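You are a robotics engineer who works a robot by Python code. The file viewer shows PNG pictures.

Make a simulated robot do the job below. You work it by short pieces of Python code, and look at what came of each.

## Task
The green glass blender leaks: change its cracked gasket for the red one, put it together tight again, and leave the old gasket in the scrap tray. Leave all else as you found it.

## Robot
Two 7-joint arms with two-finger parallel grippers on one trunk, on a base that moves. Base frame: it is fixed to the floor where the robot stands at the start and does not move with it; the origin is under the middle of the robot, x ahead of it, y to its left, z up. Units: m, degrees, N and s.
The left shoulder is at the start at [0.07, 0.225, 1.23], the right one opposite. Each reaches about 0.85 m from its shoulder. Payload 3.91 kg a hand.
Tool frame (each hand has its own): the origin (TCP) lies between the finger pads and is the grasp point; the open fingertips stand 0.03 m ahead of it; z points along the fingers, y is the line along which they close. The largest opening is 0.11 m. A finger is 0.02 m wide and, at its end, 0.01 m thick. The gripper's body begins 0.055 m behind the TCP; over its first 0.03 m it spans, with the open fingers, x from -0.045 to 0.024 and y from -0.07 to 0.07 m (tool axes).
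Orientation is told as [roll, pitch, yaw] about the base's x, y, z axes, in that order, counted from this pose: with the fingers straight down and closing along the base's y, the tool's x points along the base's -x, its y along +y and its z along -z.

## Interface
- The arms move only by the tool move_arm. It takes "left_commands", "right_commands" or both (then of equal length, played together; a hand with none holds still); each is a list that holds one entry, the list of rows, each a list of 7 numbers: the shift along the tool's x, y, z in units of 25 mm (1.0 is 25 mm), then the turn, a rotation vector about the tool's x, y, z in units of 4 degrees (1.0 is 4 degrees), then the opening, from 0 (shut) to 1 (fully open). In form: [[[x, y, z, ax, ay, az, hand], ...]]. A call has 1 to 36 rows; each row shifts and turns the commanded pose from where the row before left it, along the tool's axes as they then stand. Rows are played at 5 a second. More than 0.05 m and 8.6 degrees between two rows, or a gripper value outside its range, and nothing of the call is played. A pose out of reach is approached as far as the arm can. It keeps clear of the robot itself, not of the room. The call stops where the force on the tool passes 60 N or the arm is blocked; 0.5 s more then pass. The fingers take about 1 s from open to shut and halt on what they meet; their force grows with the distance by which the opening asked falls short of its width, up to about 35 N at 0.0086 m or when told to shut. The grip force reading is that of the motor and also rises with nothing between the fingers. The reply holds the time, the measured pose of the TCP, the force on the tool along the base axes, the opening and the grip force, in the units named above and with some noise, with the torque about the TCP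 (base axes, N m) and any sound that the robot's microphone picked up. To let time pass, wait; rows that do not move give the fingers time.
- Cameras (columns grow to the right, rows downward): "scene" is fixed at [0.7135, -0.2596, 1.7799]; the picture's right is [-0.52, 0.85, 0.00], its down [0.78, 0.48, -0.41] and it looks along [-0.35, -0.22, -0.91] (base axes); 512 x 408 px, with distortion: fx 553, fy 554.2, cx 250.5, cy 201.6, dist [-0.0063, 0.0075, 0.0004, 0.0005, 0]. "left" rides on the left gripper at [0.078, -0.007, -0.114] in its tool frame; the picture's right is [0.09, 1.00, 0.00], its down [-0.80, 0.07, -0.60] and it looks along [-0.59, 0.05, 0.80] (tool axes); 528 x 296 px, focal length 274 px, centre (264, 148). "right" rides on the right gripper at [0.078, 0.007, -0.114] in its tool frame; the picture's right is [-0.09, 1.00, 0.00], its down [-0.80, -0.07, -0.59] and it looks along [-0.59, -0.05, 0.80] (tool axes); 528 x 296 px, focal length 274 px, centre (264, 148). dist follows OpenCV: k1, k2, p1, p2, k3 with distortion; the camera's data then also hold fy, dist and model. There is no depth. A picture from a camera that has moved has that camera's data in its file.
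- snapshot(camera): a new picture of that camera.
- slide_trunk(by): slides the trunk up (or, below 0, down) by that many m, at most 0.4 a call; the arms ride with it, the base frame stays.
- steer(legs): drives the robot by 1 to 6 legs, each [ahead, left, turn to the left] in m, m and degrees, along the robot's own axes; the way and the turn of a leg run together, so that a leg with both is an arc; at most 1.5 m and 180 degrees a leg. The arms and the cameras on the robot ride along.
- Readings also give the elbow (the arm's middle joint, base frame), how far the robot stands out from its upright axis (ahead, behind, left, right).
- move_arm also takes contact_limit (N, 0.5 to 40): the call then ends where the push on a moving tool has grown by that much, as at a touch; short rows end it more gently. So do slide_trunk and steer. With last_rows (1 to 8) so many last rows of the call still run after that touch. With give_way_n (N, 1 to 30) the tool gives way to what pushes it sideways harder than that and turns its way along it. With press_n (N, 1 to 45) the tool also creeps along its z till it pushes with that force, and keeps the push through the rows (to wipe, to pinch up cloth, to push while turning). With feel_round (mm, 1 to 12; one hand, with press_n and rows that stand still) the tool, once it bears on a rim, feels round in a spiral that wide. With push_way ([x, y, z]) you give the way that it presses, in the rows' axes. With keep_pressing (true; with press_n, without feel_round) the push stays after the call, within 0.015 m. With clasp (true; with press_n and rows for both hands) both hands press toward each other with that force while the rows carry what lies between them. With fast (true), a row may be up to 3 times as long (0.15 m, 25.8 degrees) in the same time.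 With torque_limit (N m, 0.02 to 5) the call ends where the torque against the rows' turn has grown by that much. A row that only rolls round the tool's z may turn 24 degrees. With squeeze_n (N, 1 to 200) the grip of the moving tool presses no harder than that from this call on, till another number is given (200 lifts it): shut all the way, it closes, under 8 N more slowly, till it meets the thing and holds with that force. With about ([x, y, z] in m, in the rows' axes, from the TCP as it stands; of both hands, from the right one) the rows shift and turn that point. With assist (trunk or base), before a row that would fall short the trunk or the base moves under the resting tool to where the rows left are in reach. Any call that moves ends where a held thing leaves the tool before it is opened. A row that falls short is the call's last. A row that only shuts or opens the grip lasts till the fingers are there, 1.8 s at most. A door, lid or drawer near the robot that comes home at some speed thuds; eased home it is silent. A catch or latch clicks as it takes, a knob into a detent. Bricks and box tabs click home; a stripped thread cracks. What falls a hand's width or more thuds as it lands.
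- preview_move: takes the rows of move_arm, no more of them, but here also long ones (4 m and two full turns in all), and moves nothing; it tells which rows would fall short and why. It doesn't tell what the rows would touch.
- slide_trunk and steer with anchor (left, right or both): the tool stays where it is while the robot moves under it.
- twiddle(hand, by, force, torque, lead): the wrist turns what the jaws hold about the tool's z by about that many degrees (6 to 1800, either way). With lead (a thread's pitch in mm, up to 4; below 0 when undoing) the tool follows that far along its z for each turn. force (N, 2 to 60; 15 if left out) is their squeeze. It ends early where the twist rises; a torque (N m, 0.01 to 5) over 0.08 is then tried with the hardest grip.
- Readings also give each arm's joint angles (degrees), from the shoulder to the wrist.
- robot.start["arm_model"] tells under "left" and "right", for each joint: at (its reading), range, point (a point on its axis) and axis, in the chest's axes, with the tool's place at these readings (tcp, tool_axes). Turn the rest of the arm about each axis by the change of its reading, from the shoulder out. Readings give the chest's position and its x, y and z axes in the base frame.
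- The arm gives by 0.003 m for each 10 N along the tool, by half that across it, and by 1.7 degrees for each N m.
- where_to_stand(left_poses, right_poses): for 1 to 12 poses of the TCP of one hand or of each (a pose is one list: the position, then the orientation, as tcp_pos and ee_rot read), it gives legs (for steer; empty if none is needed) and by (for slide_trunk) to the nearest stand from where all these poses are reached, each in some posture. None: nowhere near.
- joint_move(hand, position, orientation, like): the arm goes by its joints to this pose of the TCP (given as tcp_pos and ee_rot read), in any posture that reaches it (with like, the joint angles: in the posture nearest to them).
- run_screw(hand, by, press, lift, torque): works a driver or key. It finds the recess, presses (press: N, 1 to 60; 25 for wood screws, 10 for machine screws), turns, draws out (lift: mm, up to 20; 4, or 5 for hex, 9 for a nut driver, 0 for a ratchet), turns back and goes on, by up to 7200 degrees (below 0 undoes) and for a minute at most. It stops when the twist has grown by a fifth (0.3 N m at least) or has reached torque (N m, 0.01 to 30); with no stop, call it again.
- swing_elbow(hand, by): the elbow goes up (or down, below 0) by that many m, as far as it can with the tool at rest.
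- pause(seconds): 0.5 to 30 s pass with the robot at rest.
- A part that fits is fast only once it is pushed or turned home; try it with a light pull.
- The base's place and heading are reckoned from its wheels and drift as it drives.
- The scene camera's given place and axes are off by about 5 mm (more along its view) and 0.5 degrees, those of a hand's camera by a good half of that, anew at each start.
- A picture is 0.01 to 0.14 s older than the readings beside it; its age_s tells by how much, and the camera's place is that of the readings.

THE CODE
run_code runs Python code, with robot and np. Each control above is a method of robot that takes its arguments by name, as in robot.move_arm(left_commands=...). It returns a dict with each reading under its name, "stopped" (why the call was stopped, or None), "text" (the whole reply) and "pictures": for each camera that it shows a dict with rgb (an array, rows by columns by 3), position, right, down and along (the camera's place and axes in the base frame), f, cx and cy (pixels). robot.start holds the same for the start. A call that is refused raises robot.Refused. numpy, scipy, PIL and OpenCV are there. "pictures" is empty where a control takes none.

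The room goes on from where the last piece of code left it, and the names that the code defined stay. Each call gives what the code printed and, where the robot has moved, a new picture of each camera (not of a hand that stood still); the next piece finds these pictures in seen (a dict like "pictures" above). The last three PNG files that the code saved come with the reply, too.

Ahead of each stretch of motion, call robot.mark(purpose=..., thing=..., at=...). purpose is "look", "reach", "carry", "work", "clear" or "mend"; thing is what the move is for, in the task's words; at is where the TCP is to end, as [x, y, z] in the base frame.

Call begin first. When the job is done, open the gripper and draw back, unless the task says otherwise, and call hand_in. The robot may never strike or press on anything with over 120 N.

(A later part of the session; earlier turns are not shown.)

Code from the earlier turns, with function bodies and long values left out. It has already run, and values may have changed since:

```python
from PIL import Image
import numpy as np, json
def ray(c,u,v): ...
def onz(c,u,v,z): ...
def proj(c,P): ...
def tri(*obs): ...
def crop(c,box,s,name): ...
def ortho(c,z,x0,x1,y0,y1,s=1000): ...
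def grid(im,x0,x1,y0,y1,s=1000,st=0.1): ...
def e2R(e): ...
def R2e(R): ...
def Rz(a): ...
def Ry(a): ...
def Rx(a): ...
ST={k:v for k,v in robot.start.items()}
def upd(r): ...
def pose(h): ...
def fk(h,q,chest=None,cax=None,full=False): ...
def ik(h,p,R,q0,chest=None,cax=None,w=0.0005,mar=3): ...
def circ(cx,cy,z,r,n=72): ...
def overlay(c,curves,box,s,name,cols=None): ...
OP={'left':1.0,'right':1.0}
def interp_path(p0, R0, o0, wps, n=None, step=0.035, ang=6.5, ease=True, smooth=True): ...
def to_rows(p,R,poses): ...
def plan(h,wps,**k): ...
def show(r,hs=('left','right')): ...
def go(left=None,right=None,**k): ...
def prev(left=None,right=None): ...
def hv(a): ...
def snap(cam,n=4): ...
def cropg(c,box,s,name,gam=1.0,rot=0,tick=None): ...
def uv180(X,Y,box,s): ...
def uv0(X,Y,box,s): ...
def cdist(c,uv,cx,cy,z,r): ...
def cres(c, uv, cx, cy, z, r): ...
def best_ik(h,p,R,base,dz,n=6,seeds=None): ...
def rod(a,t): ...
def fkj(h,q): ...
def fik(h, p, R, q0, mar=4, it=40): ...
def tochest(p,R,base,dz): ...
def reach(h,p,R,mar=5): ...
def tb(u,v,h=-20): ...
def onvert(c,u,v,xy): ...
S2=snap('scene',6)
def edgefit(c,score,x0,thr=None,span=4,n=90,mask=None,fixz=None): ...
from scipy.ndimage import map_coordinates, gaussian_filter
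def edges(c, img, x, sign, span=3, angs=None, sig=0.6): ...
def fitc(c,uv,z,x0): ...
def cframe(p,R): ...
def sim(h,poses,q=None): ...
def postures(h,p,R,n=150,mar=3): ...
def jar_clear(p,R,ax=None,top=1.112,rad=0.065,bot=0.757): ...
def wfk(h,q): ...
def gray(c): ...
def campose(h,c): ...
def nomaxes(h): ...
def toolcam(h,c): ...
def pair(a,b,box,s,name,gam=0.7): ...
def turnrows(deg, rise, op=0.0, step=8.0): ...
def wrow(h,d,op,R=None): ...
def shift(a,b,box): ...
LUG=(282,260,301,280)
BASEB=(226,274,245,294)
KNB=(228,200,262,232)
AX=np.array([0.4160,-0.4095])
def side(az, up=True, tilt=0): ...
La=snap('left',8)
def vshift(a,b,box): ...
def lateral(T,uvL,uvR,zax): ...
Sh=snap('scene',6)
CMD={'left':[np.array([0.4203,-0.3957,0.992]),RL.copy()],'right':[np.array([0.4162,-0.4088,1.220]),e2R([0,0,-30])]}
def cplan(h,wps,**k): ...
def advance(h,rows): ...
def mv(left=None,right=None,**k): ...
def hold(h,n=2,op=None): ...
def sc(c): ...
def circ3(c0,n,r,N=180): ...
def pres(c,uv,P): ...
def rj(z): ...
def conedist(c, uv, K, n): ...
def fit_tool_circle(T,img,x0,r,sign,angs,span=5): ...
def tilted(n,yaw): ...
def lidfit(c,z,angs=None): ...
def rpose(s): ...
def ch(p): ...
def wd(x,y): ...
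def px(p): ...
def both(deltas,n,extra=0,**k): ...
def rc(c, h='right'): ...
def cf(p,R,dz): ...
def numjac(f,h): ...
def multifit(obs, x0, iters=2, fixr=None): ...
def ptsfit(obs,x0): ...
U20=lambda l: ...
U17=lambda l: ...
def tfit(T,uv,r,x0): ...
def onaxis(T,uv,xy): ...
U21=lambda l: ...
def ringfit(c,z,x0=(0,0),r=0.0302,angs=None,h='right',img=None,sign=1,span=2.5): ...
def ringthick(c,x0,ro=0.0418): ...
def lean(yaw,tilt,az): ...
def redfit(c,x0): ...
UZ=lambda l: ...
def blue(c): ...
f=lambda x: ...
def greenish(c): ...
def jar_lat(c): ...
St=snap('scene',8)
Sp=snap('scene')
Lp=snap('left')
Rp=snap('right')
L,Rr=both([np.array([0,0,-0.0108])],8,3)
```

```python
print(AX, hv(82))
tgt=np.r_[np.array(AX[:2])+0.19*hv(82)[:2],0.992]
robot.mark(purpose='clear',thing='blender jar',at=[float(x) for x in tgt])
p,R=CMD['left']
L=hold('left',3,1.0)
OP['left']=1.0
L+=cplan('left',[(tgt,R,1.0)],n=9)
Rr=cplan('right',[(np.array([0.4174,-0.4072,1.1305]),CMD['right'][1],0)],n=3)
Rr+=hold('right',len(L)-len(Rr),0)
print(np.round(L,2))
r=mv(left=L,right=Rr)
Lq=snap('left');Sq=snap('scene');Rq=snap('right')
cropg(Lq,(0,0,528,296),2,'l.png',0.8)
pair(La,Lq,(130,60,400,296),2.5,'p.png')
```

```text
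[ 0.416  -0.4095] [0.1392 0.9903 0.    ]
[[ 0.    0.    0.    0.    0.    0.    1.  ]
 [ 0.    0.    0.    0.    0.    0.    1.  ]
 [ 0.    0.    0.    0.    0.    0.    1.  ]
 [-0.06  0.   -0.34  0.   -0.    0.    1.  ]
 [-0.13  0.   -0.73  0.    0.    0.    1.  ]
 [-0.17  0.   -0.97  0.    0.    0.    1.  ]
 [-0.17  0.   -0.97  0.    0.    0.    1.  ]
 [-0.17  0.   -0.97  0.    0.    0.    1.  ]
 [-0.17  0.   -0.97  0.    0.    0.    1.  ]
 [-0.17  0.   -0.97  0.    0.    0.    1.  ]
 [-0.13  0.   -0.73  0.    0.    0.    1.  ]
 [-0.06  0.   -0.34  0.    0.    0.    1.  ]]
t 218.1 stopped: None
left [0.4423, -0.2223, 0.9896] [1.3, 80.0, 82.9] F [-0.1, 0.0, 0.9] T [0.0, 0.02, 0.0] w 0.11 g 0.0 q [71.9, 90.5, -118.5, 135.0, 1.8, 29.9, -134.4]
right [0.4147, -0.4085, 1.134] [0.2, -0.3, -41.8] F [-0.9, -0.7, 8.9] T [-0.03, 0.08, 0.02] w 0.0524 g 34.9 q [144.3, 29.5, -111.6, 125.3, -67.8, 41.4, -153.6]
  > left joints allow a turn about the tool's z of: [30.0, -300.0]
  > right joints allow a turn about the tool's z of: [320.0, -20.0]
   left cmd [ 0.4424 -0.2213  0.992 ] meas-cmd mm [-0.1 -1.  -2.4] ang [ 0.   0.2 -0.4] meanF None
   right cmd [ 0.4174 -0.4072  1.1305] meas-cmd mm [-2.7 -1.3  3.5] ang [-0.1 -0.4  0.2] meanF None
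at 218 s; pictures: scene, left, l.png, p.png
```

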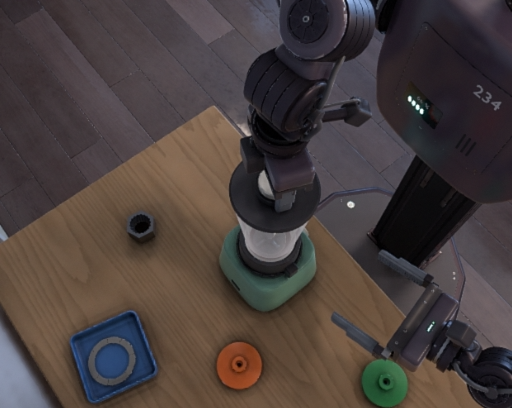

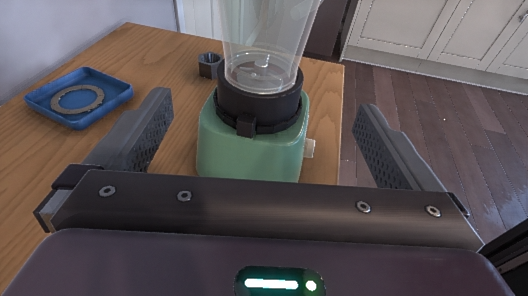

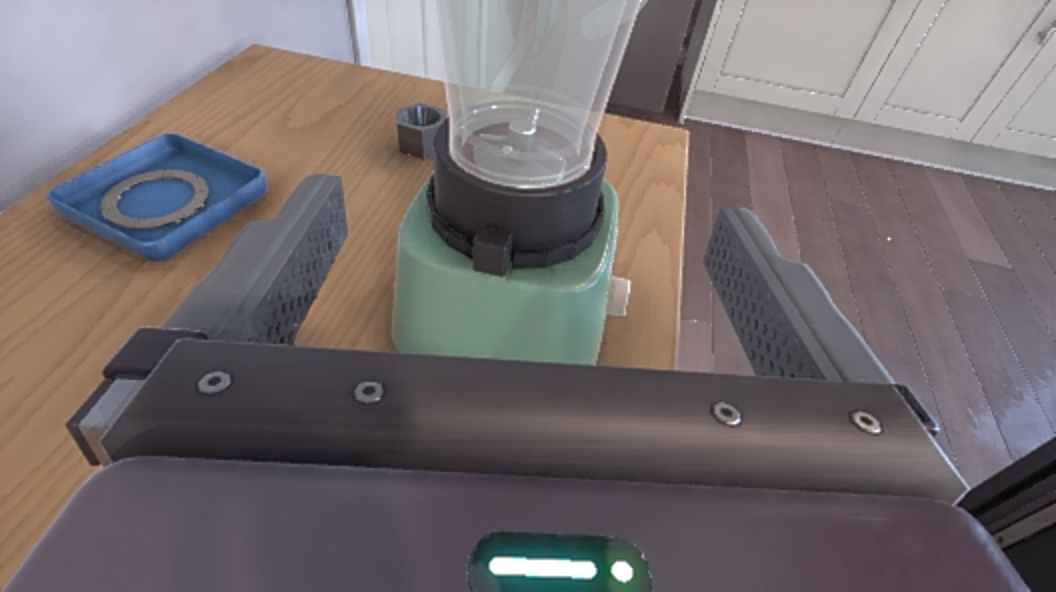

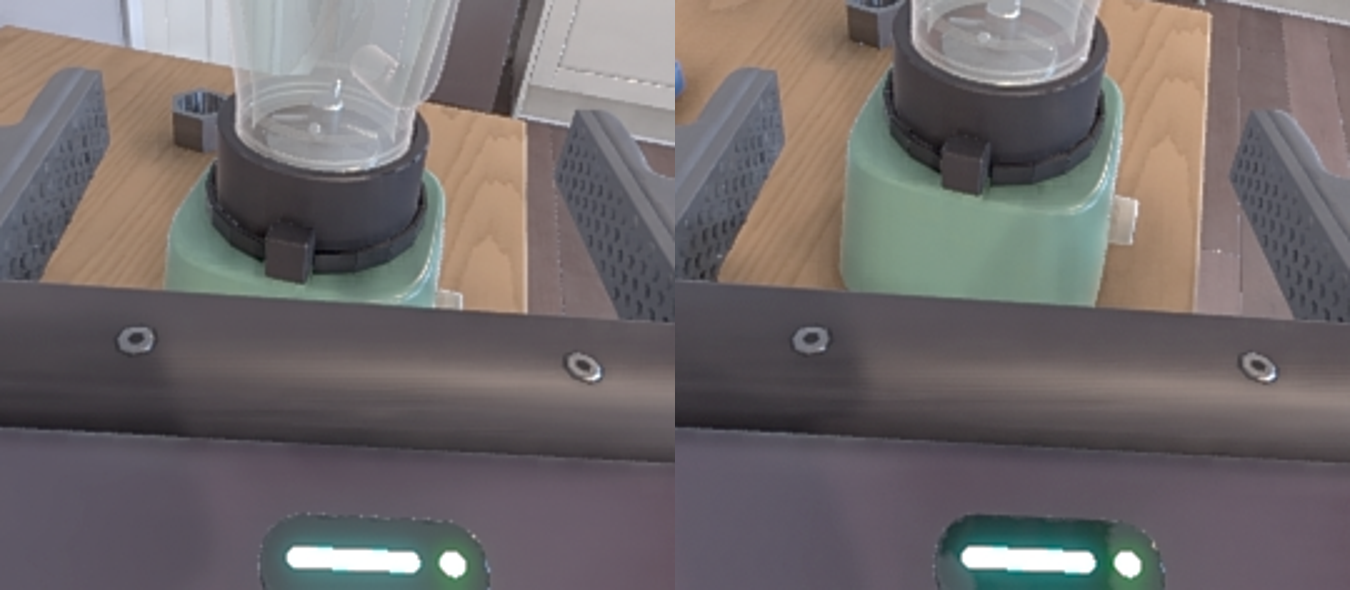

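```python
print(lidfit(Rq,0.0375))
print('lid shift vs resting',shift(Sh,Sq,KNB),'lug',shift(Sh,Sq,LUG),'base',shift(Sh,Sq,BASEB))
pair(Sh,Sq,(205,145,335,315),5,'p.png')
cropg(Lq,(195,0,335,150),7,'l.png',0.8)
```

```text
(array([-0.0012, -0.0001,  0.0375]), 0.32460382736668003)
lid shift vs resting [ 0.1446 -0.2628  1.0141] lug [12.1219  0.6364  0.4462] base [-0.0093 -0.0142  0.9888]
at 218 s; pictures: p.png, l.png
```

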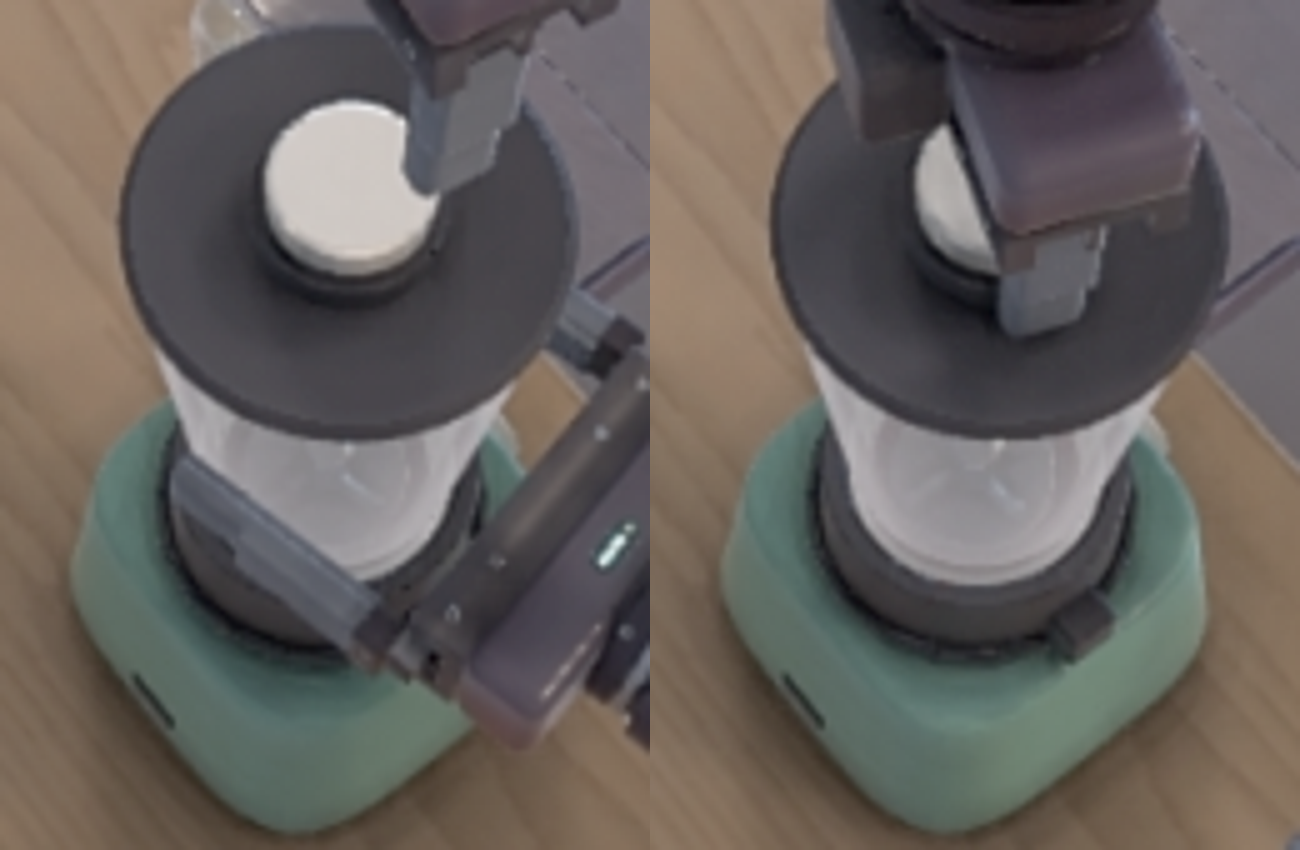

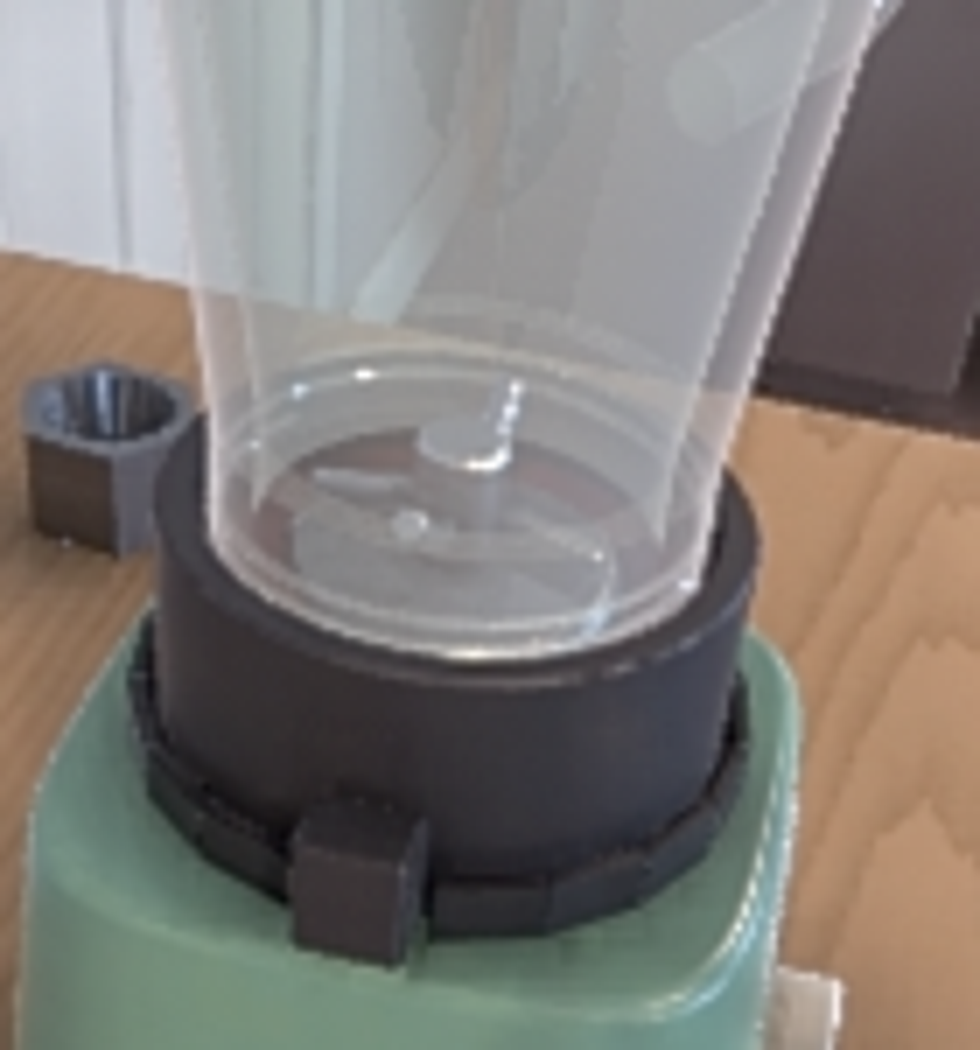

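```python
robot.mark(purpose='work',thing='blender jar: screw it onto the collar',at=[0.416,-0.4095,1.131])
rows=turnrows(-292,-0.0025,0.0,step=8.4)
print(len(rows),rows[1])
r=mv(right=rows,torque_limit=0.6,about=[-0.0012,0,0])
CMD_after=CMD['right']
Lr=snap('left');Sr=snap('scene');Rr_=snap('right')
print(lidfit(Rr_,0.0375))
print('lid vs resting',shift(Sh,Sr,KNB),'lug vs orig',shift(S2,Sr,LUG),'base',shift(Sh,Sr,BASEB))
pair(Lq,Lr,(195,0,335,150),5,'p.png')
```

```text
36 [0, 0, 0.002857142857142857, 0, 0, 2.085714285714286, 0.0]
t 225.7 stopped: None
right [0.4155, -0.4114, 1.1284] [-0.1, -0.5, 26.7] F [-1.2, 2.6, 2.6] T [0.02, 0.01, 0.06] w 0.0523 g 34.3 q [142.3, 30.6, -110.4, 125.7, -69.1, 39.9, 137.5]
  > right joints allow a turn about the tool's z of: [30.0, -320.0]
   right cmd [ 0.4174 -0.4072  1.128 ] meas-cmd mm [-1.9 -4.2  0.4] ang [ 0.1 -0.5  0.7] meanF None
(array([-0.0012,  0.0001,  0.0375]), 0.8562377773906267)
lid vs resting [0.0676 0.9901 0.9845] lug vs orig [ 0.0627 -0.1709  0.8914] base [0.0192 0.0137 0.9894]
at 226 s; pictures: scene, right, p.png
```

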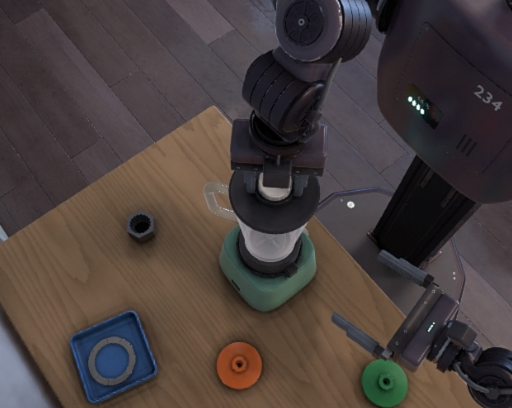

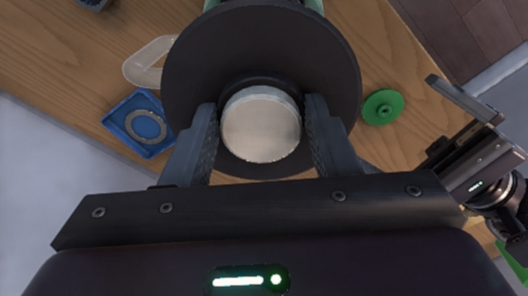

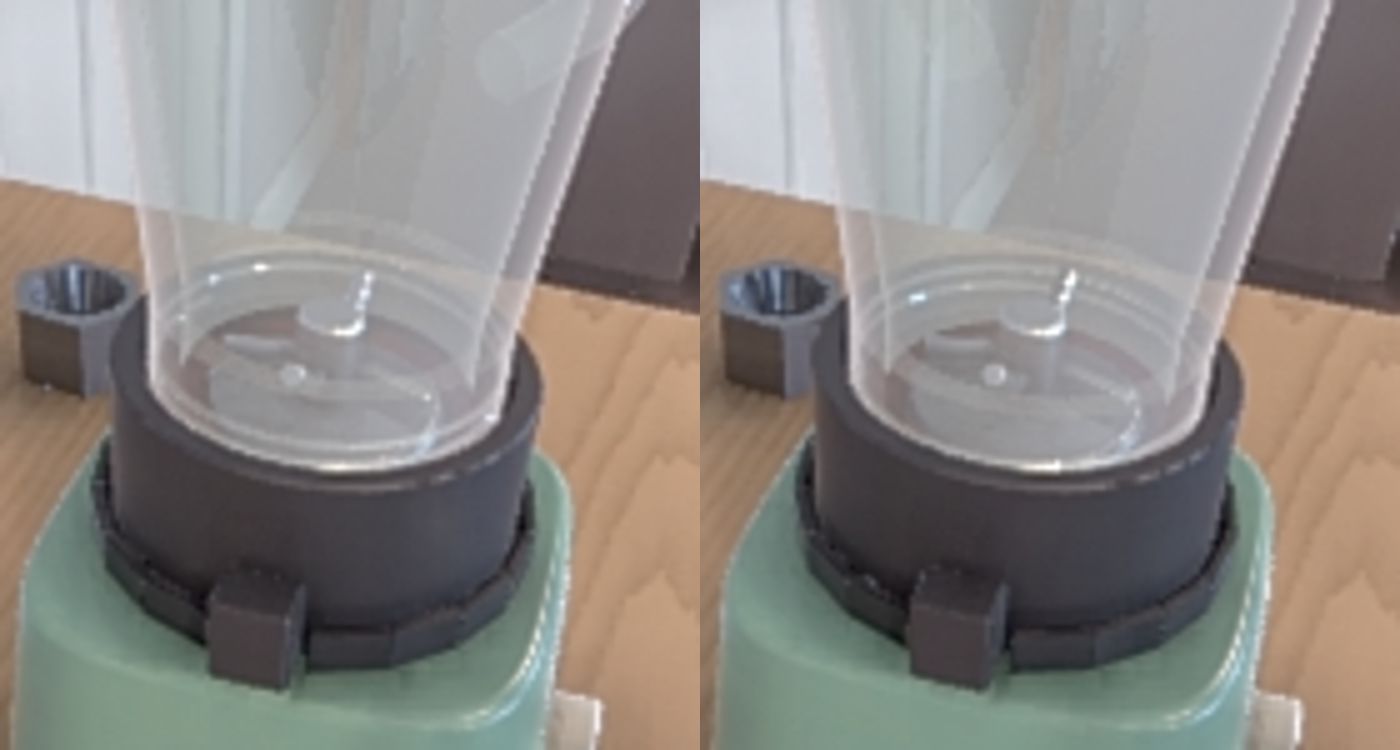

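```python
CMD['right'][0]=CMD['right'][0]+np.array([-0.0002,-0.0013,0])
robot.mark(purpose='work',thing='blender jar: new grip for the next turn',at=[0.416,-0.4095,1.128])
v=np.ones(14);v[0]=v[-1]=0.5;v*=296/v.sum()
rows=[[0,0,0,0,0,0,0.62]]+[[0,0,0,0,0,float(-a/4),0.62] for a in v]
r=mv(right=rows)
Rs=snap('right');Ss=snap('scene')
print(lidfit(Rs,0.0375))
print('lid vs resting',shift(Sh,Ss,KNB),'lid vs orig',shift(S2,Ss,KNB),'lug vs orig',shift(S2,Ss,LUG),'base',shift(Sh,Ss,BASEB))
```

```text
t 230.2 stopped: None
right [0.4143, -0.4108, 1.1264] [0.2, -0.1, -37.7] F [-0.3, -0.1, -0.4] T [-0.04, 0.0, -0.02] w 0.0683 g 0.1 q [151.1, 27.0, -120.0, 127.0, -57.7, 43.0, -154.6]
  > right joints allow a turn about the tool's z of: [330.0, -20.0]
   right cmd [ 0.4172 -0.4085  1.128 ] meas-cmd mm [-2.9 -2.3 -1.6] ang [ 0.1 -0.2  0.3] meanF None
(array([-0.0017,  0.001 ,  0.0348]), 0.9566047696949894)
lid vs resting [0.3113 1.0794 0.972 ] lid vs orig [ 0.2906 -0.3227  0.9195] lug vs orig [-0.072  -0.0423  0.8894] base [ 0.005  -0.0038  0.9896]
at 230 s; pictures: scene, right
```

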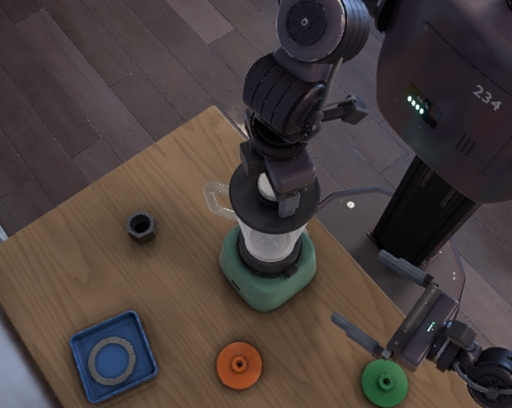

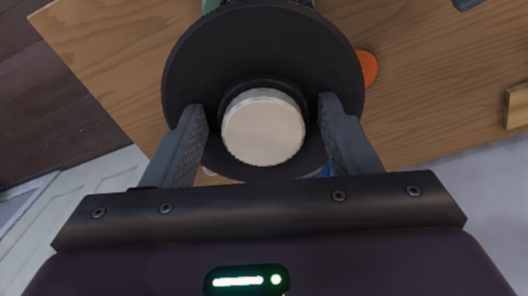

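```python
print(lidfit(Rs,0.035,np.r_[np.arange(40,90,4),np.arange(160,204,4),np.arange(275,322,4)]))
robot.mark(purpose='work',thing='blender jar: screw it down to the gasket',at=[0.416,-0.4095,1.124])
rows=[[-0.0015/0.025,0.001/0.025,-0.0005/0.025,0,0,0,0.62],[0,0,0,0,0,0,0.0]]
r=mv(right=rows)
rows=turnrows(-250,-0.0038,0.0,step=7.2)
print(len(rows))
r=mv(right=rows,torque_limit=0.35)
Lt=snap('left');St=snap('scene');Rt=snap('right')
print(lidfit(Rt,0.0355))
print('lid vs resting',shift(Sh,St,KNB),'lid vs orig',shift(S2,St,KNB),'lug vs orig',shift(S2,St,LUG),'base',shift(Sh,St,BASEB))
pair(Lr,Lt,(195,0,335,150),5,'p.png')
```

```text
(array([-0.0018,  0.001 ,  0.0346]), 0.8872528161064429)
t 231.5 stopped: None
right [0.4171, -0.4096, 1.1272] [0.1, 0.0, -37.7] F [0.1, 1.4, 1.4] T [-0.01, -0.05, -0.01] w 0.0528 g 35.3 q [151.0, 26.8, -120.1, 126.5, -57.7, 43.1, -154.9]
  > right joints allow a turn about the tool's z of: [330.0, -20.0]
   right cmd [ 0.419  -0.4086  1.1285] meas-cmd mm [-1.9 -1.  -1.3] ang [ 0.1 -0.1  0.3] meanF None
36
t 239.6 stopped: None
right [0.4166, -0.4093, 1.1232] [0.0, -0.2, 72.8] F [-0.4, 2.4, 0.0] T [0.26, 0.08, 0.19] w 0.0528 g 35.3 q [139.4, 30.5, -108.7, 125.5, -70.9, 38.5, 91.2]
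  > right joints allow a turn about the tool's z of: [80.0, -270.0]
   right cmd [ 0.419  -0.4086  1.1247] meas-cmd mm [-2.4 -0.7 -1.5] ang [ 0.2 -0.1  0.8] meanF None
(array([-0.0013, -0.0011,  0.0368]), 1.1847047438610259)
lid vs resting [0.0532 1.5066 1.0263] lid vs orig [0.054  0.1314 0.9686] lug vs orig [ 5.091  -4.7039  0.791 ] base [0.0097 0.003  0.9888]
at 240 s; pictures: scene, right, p.png
```

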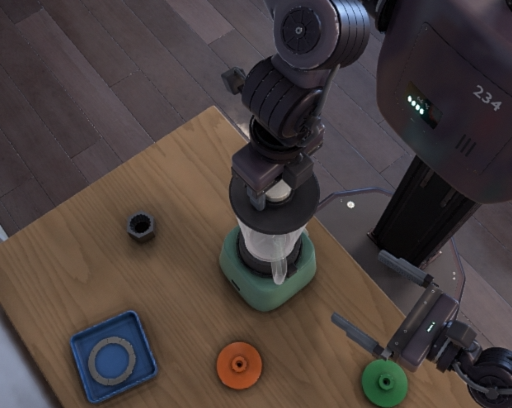

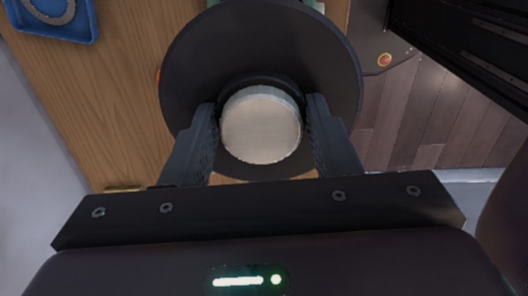

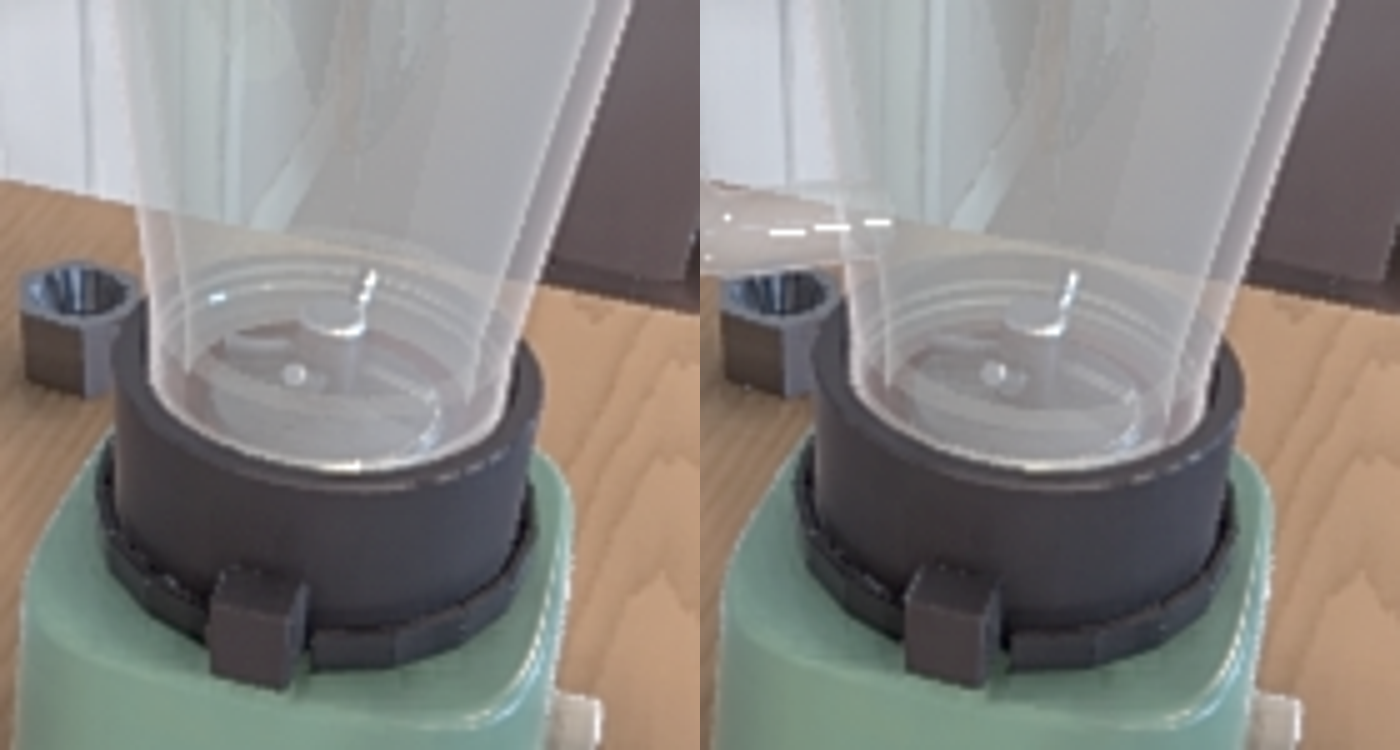

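```python
robot.mark(purpose='work',thing='blender jar: tighten it',at=[0.416,-0.4095,1.122])
rows=turnrows(-66,-0.002,0.0,step=3.0)
print(len(rows))
r=mv(right=rows,torque_limit=0.8)
Lu=snap('left');Su=snap('scene');Ru=snap('right')
print(lidfit(Ru,0.0355))
print('lid vs resting',shift(Sh,Su,KNB),'lid vs orig',shift(S2,Su,KNB),'base',shift(Sh,Su,BASEB))
pair(Lt,Lu,(185,0,345,190),4,'p.png')
```

```text
23
t 245.2 stopped: stopped in row 17 (right hand): the torque grew by the amount asked; the commanded pose is now the measured one
right [0.4164, -0.4101, 1.1235] [-0.1, 0.0, 27.1] F [-1.2, 0.8, 1.2] T [0.05, 0.01, -0.17] w 0.0517 g 30.3 q [138.8, 30.5, -107.9, 125.2, -72.0, 38.4, 136.7]
  > right joints allow a turn about the tool's z of: [30.0, -320.0]
  > stopped in row 17 (right hand): the torque grew by the amount asked; the commanded pose is now the measured one
   right cmd [ 0.4164 -0.4101  1.1235] meas-cmd mm [0. 0. 0.] ang [0. 0. 0.] meanF None
(array([-0.0012,  0.0001,  0.0351]), 1.1448044926757677)
lid vs resting [-0.0874  1.7296  1.0454] lid vs orig [-0.0917  0.3382  0.9971] base [-0.0064  0.0018  0.9882]
at 245 s; pictures: scene, right, p.png
```

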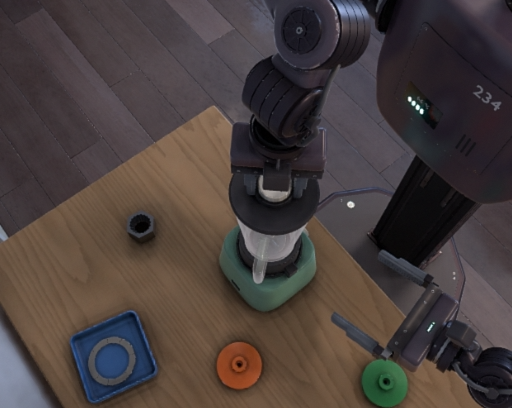

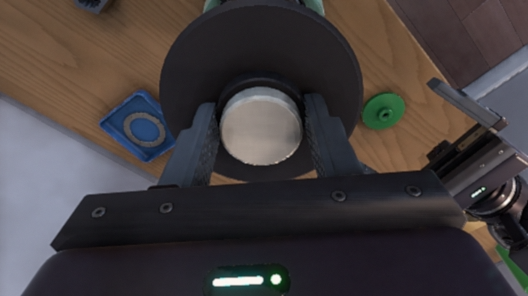

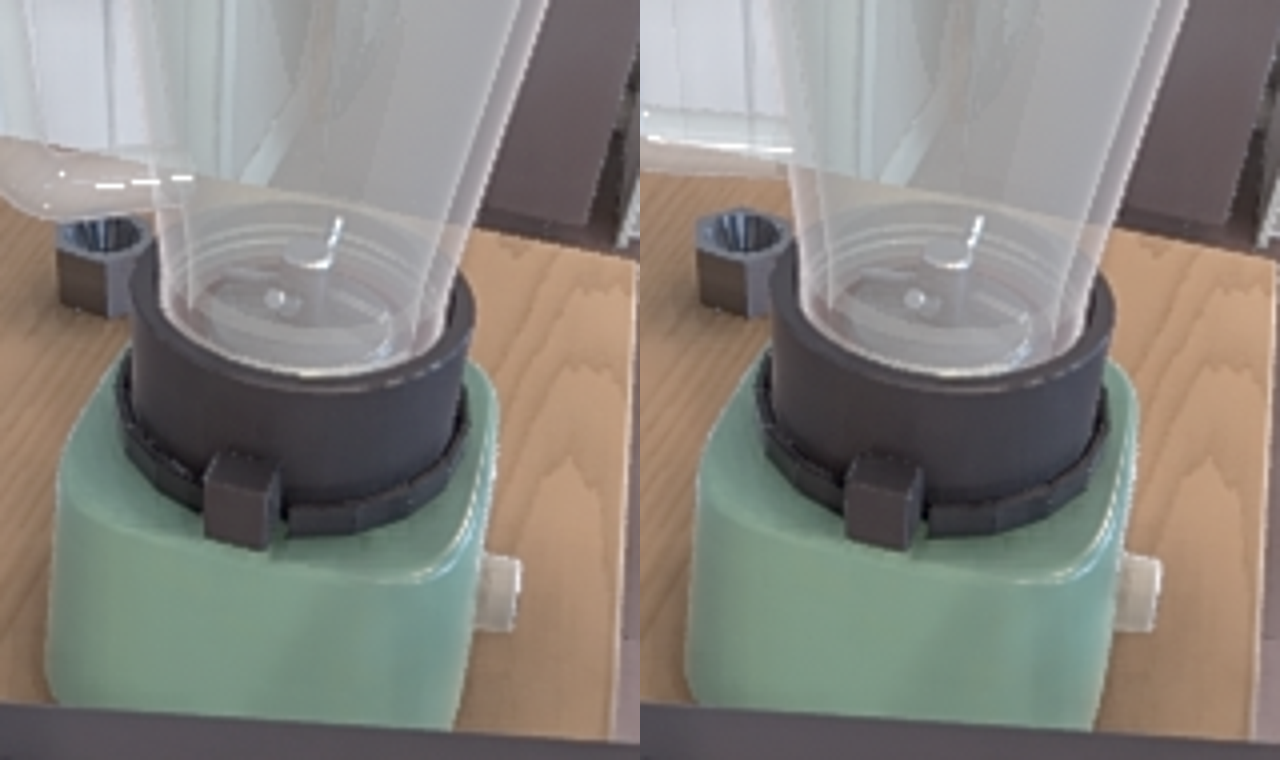

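```python
pair(St,Su,(215,160,335,315),5.5,'p.png')
pair(Sr,S2,(190,130,350,290),4.2,'q.png')
```

```text
at 245 s; pictures: p.png, q.png
```

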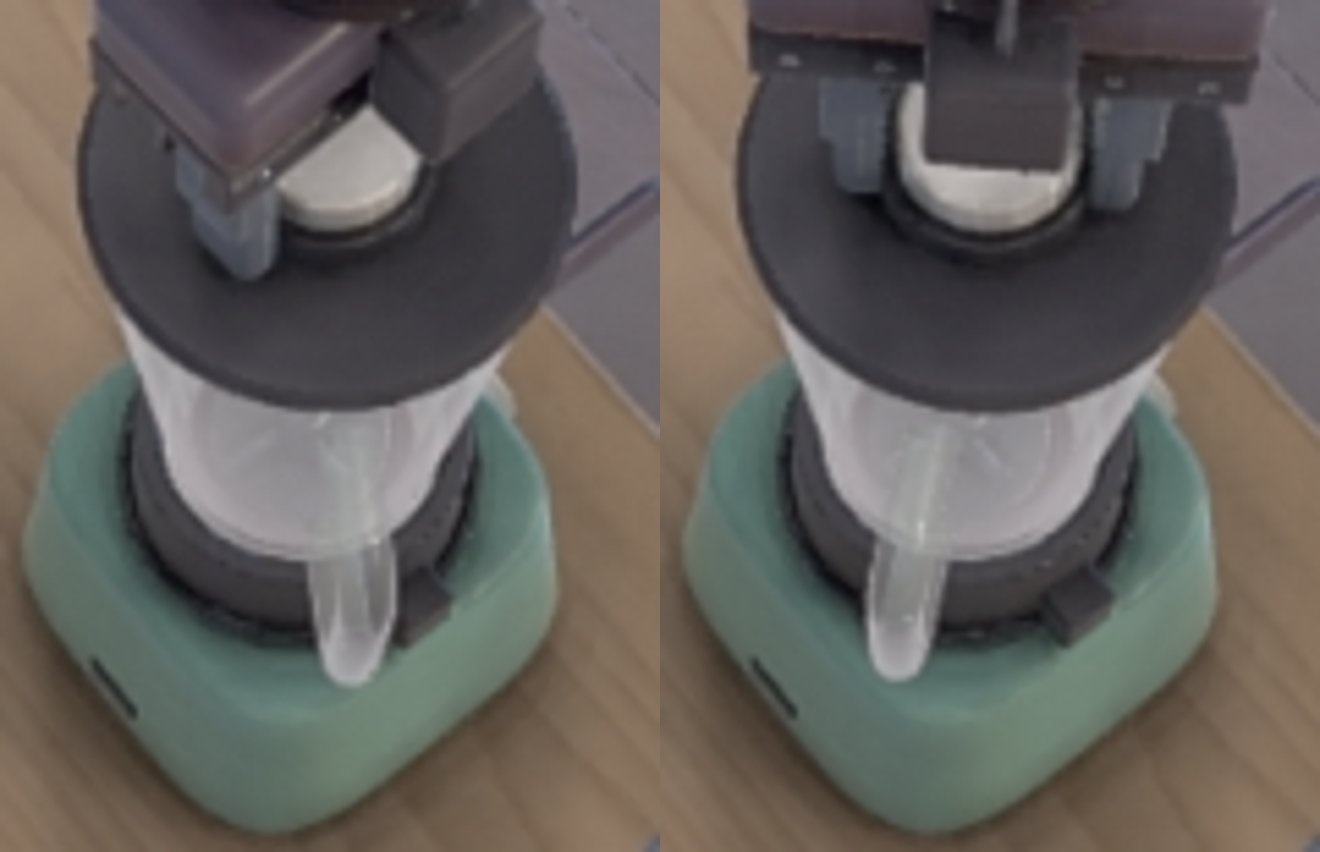

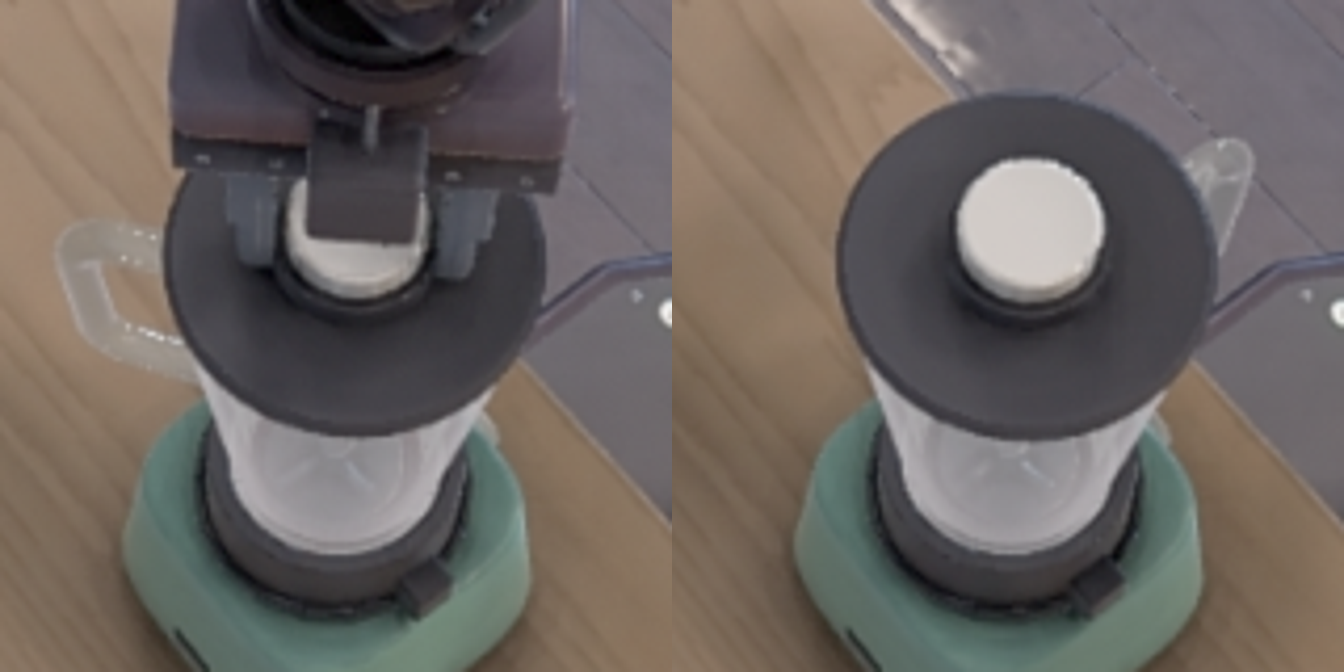

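```python
def enh(c,box,s):
    g=gray(c)[box[1]:box[3],box[0]:box[2]].astype(float)
    h=gaussian_filter(g,0.6)-gaussian_filter(g,4)
    h=np.clip(128+h*(25 if g.max()>2 else 25*255),0,255).astype(np.uint8)
    return np.array(Image.fromarray(h).resize((int(h.shape[1]*s),int(h.shape[0]*s)),Image.BICUBIC))
box=(205,65,320,180)
Image.fromarray(np.vstack([np.hstack([enh(c,box,4) for c in (Rq,Rr_,Rs)]),np.hstack([enh(c,box,4) for c in (Rs,Rt,Ru)])])).save('p.png')
pair(Rt,Ru,(150,0,370,200),3.2,'q.png',0.6)
# handle azimuth from scene
for az in (45,40,35,30,25,20):
    print(az,proj(sc(Su),np.array([[AX[0]+0.104*np.cos(np.radians(az)),AX[1]+0.104*np.sin(np.radians(az)),1.05]])))
print(215+353/5.5,160+660/5.5,215+(897-660)/5.5,160+655/5.5)
```

```text
45 [[291.8323 269.6469]]
40 [[285.3835 270.8545]]
35 [[278.8261 271.5134]]
30 [[272.2181 271.6168]]
25 [[265.6185 271.1637]]
20 [[259.0858 270.1587]]
279.1818181818182 280.0 258.0909090909091 279.0909090909091
at 245 s; pictures: p.png, q.png
```

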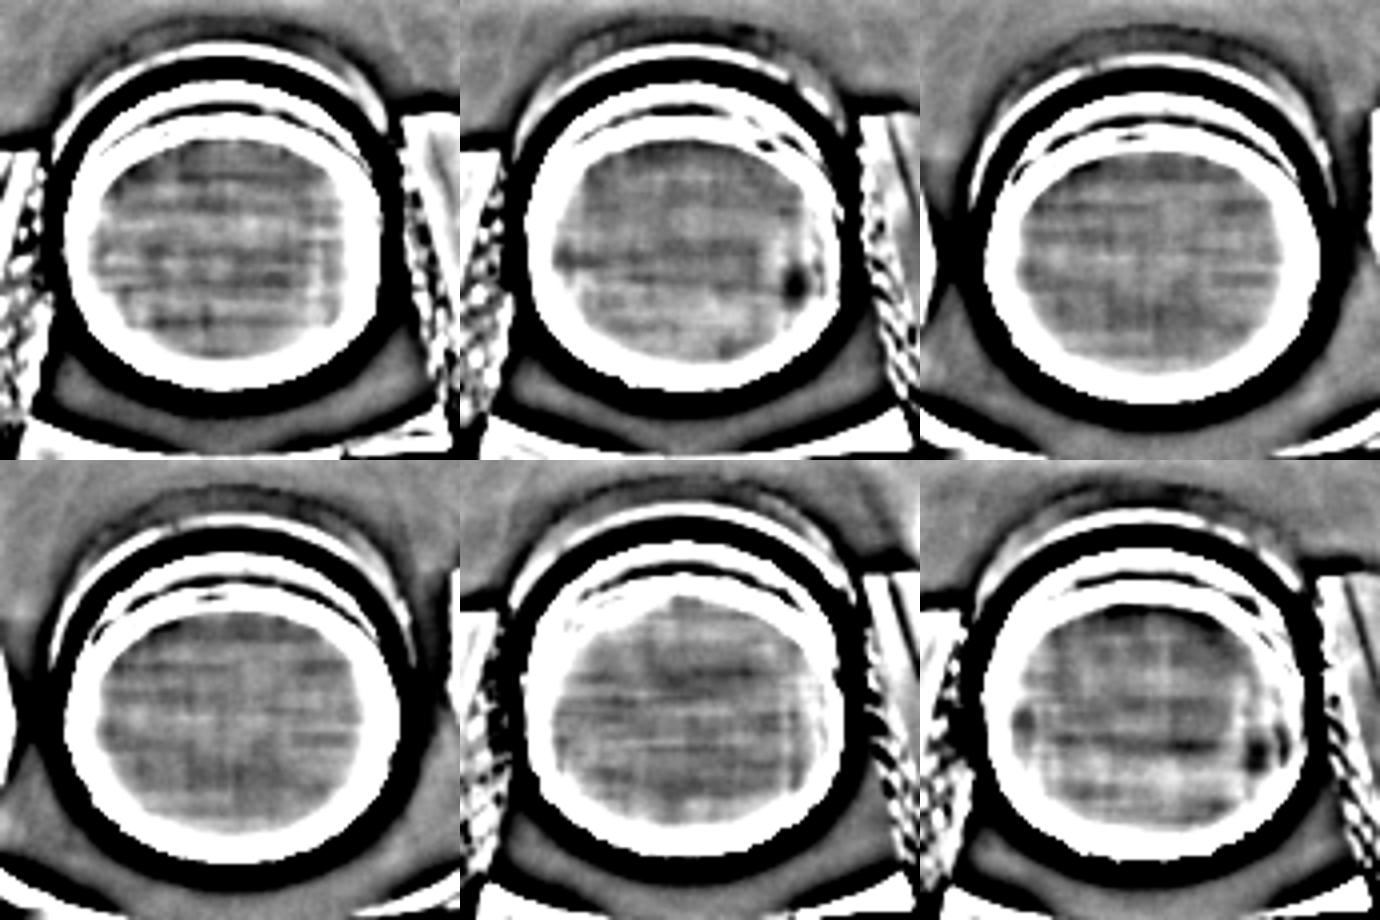

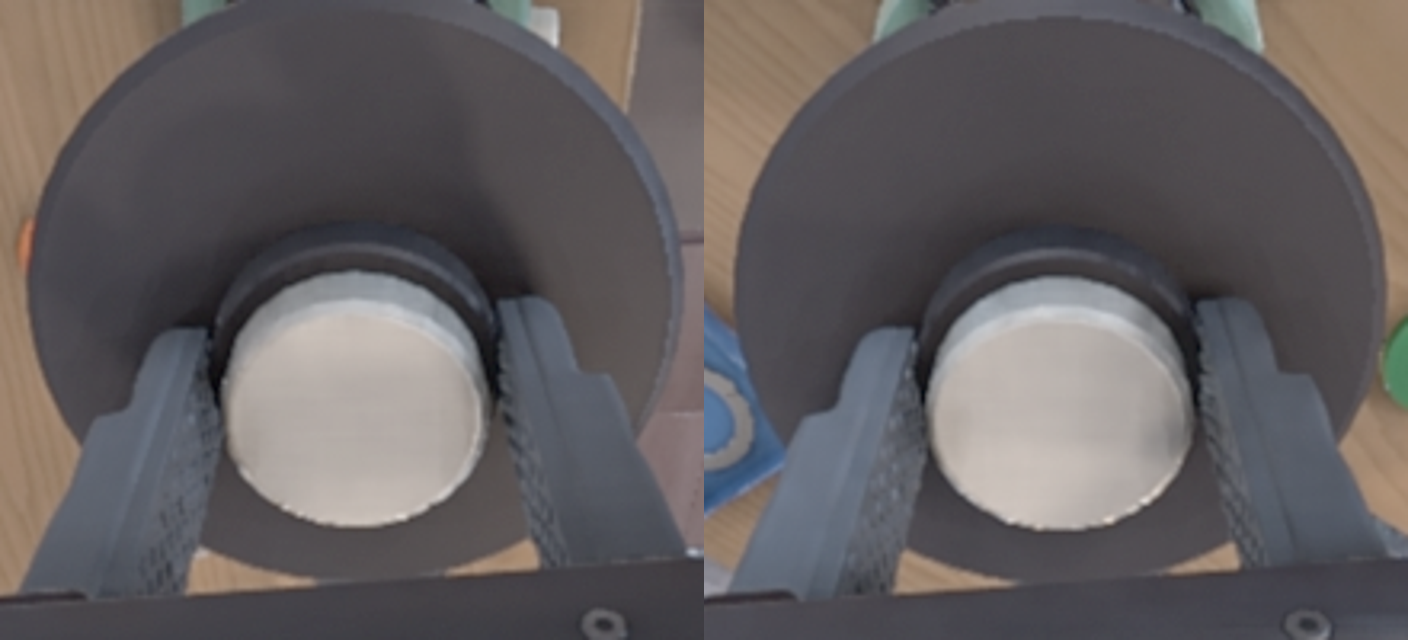

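```python
def haz(u,v):
    best=min(((np.linalg.norm(proj(sc(Su),np.array([[AX[0]+rr*np.cos(np.radians(a)),AX[1]+rr*np.sin(np.radians(a)),1.05]]))[0]-[u,v]),a) for a in np.arange(0,360,0.5) for rr in (0.104,)))
    return best
print(haz(209,189.5),haz(322.9,168),haz(279.2,280),haz(258.1,279))
robot.mark(purpose='work',thing='blender jar: last snug turn',at=[0.416,-0.4098,1.122])
rows=[[0,0,0.002/0.025,0,0,0,0.0]]*2+turnrows(-20,-0.0003,0.0,step=2.0)+hold('right',2,0.0)
r=mv(right=rows,torque_limit=1.6)
Lv=snap('left');Sv=snap('scene');Rv=snap('right')
print(lidfit(Rv,0.0355))
print('lid vs orig',shift(S2,Sv,KNB),'base',shift(Sh,Sv,BASEB),'handle',shift(Su,Sv,(250,268,268,286)))
pair(Su,Sv,(215,160,335,315),5.5,'p.png')
```

```text
(np.float64(5.578139836097566), np.float64(288.5)) (np.float64(6.231560610863023), np.float64(159.0)) (np.float64(8.494822524390461), np.float64(35.0)) (np.float64(8.868153849230984), np.float64(20.5))
t 249.9 stopped: None
right [0.4161, -0.4104, 1.1232] [0.0, -0.5, 9.6] F [0.1, -0.2, 7.1] T [-0.02, 0.03, 0.95] w 0.0531 g 34.7 q [139.9, 30.4, -109.2, 125.9, -70.2, 38.2, 155.1]
  > right joints allow a turn about the tool's z of: [10.0, -340.0]
   right cmd [ 0.4164 -0.4101  1.1192] meas-cmd mm [-0.3 -0.3  4. ] ang [ 0.2 -0.4  2.5] meanF [-0.29, -0.99, 6.6]
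(array([-0.001 ,  0.0001,  0.0333]), 0.7091371588138611)
lid vs orig [0.1258 0.2561 0.9857] base [-0.0101 -0.0187  0.9892] handle [-5.8495 -1.2554  0.9658]
at 250 s; pictures: scene, right, p.png
```

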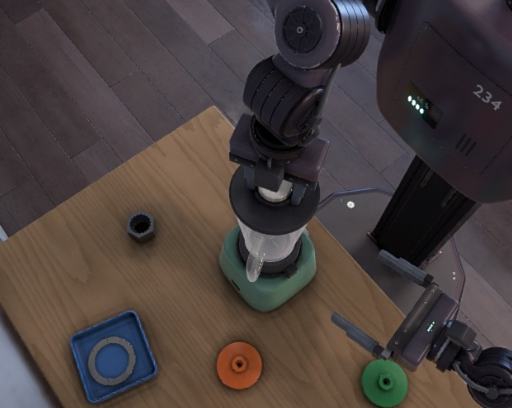

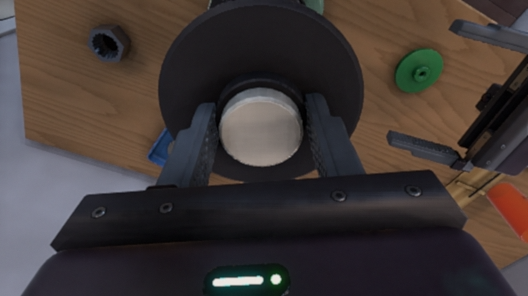

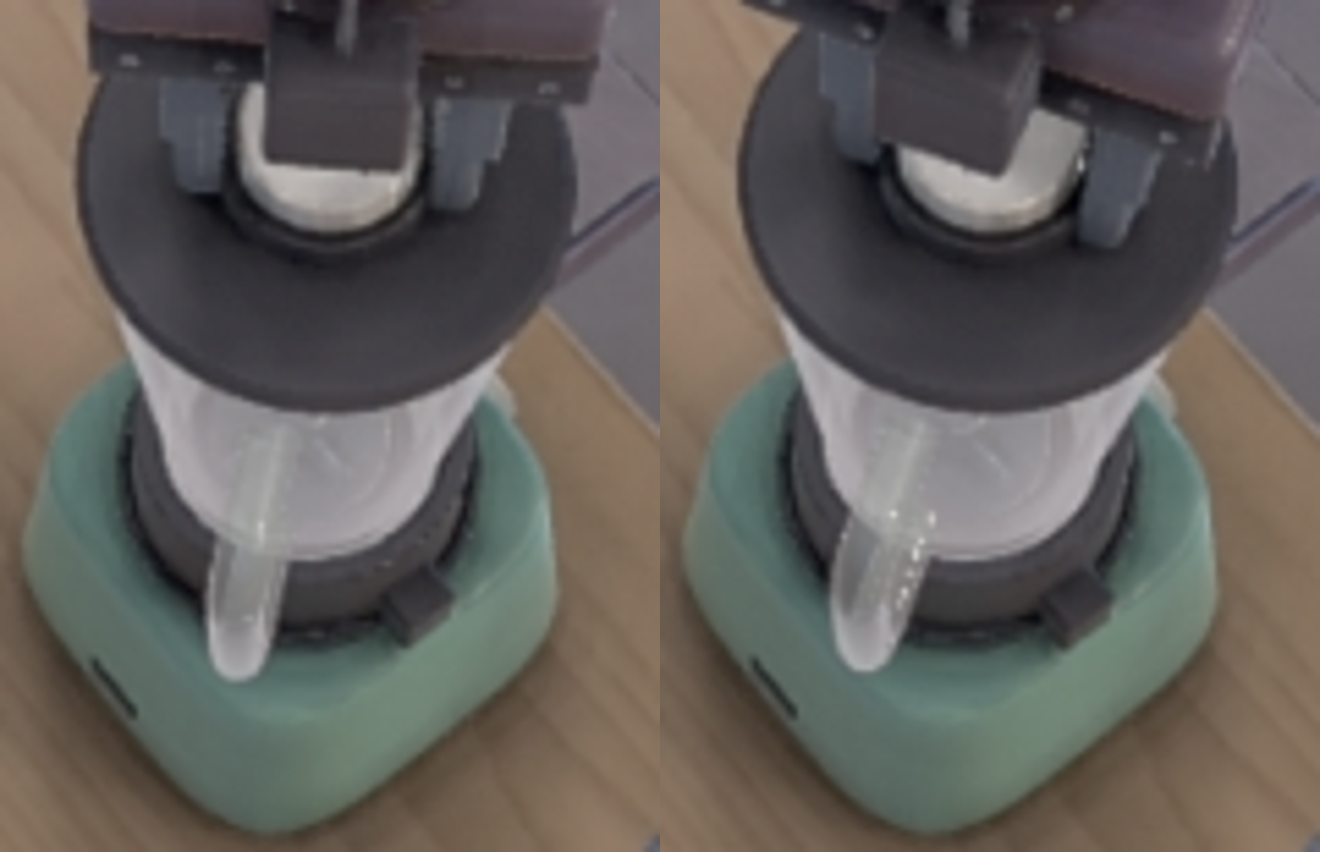

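```python
robot.mark(purpose='work',thing='blender jar: deeper grip for the final tightening',at=[0.416,-0.4098,1.120])
rows=[[0,0,-0.003/0.025,0,0,-0.6,0.0],[0,0,0,0,0,0,0.57]]+[[0,0,0,0,0,-a/4,0.57] for a in (12,24,12)]
r=mv(right=rows)
r=mv(right=[[0,0,0.002/0.025,0,0,0,0.57]]*4,contact_limit=4)
Rw=snap('right');Sw=snap('scene')
print(lidfit(Rw,0.032))
print('handle vs Su',shift(Su,Sw,(250,268,268,286)),'vs Sv',shift(Sv,Sw,(244,266,262,284)))
cropg(Rw,(150,0,370,200),4,'r.png',0.6)
```

```text
t 251.8 stopped: None
right [0.4165, -0.4105, 1.1215] [0.1, -0.1, 57.8] F [-0.4, 0.7, 0.1] T [0.03, 0.03, -0.02] w 0.0627 g 0.0 q [144.1, 29.1, -113.7, 125.9, -65.6, 40.2, 107.3]
  > right joints allow a turn about the tool's z of: [60.0, -290.0]
   right cmd [ 0.4164 -0.4101  1.1222] meas-cmd mm [ 0.1 -0.4 -0.7] ang [0.2 0.1 0.3] meanF None
t 252.7 stopped: stopped in row 2 (right hand): the force on the tool changed by as much as was asked; the commanded pose now lies on the row's line, as far along as the tool got
right [0.4163, -0.4108, 1.1212] [0.0, 0.0, 57.6] F [-0.8, -0.8, 1.7] T [-0.01, -0.01, -0.02] w 0.0627 g 0.2 q [143.9, 29.1, -113.6, 125.8, -65.7, 40.1, 107.6]
  > right joints allow a turn about the tool's z of: [60.0, -290.0]
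  > stopped in row 2 (right hand): the force on the tool changed by as much as was asked; the commanded pose now lies on the row's line, as far along as the tool got
   right cmd [ 0.4163 -0.4108  1.1212] meas-cmd mm [0. 0. 0.] ang [0. 0. 0.] meanF None
(array([-0.0014,  0.0006,  0.0334]), 0.6937908532308895)
handle vs Su [-5.6865 -1.0394  0.9738] vs Sv [0.1959 0.2206 1.0054]
at 253 s; pictures: scene, right, r.png
```

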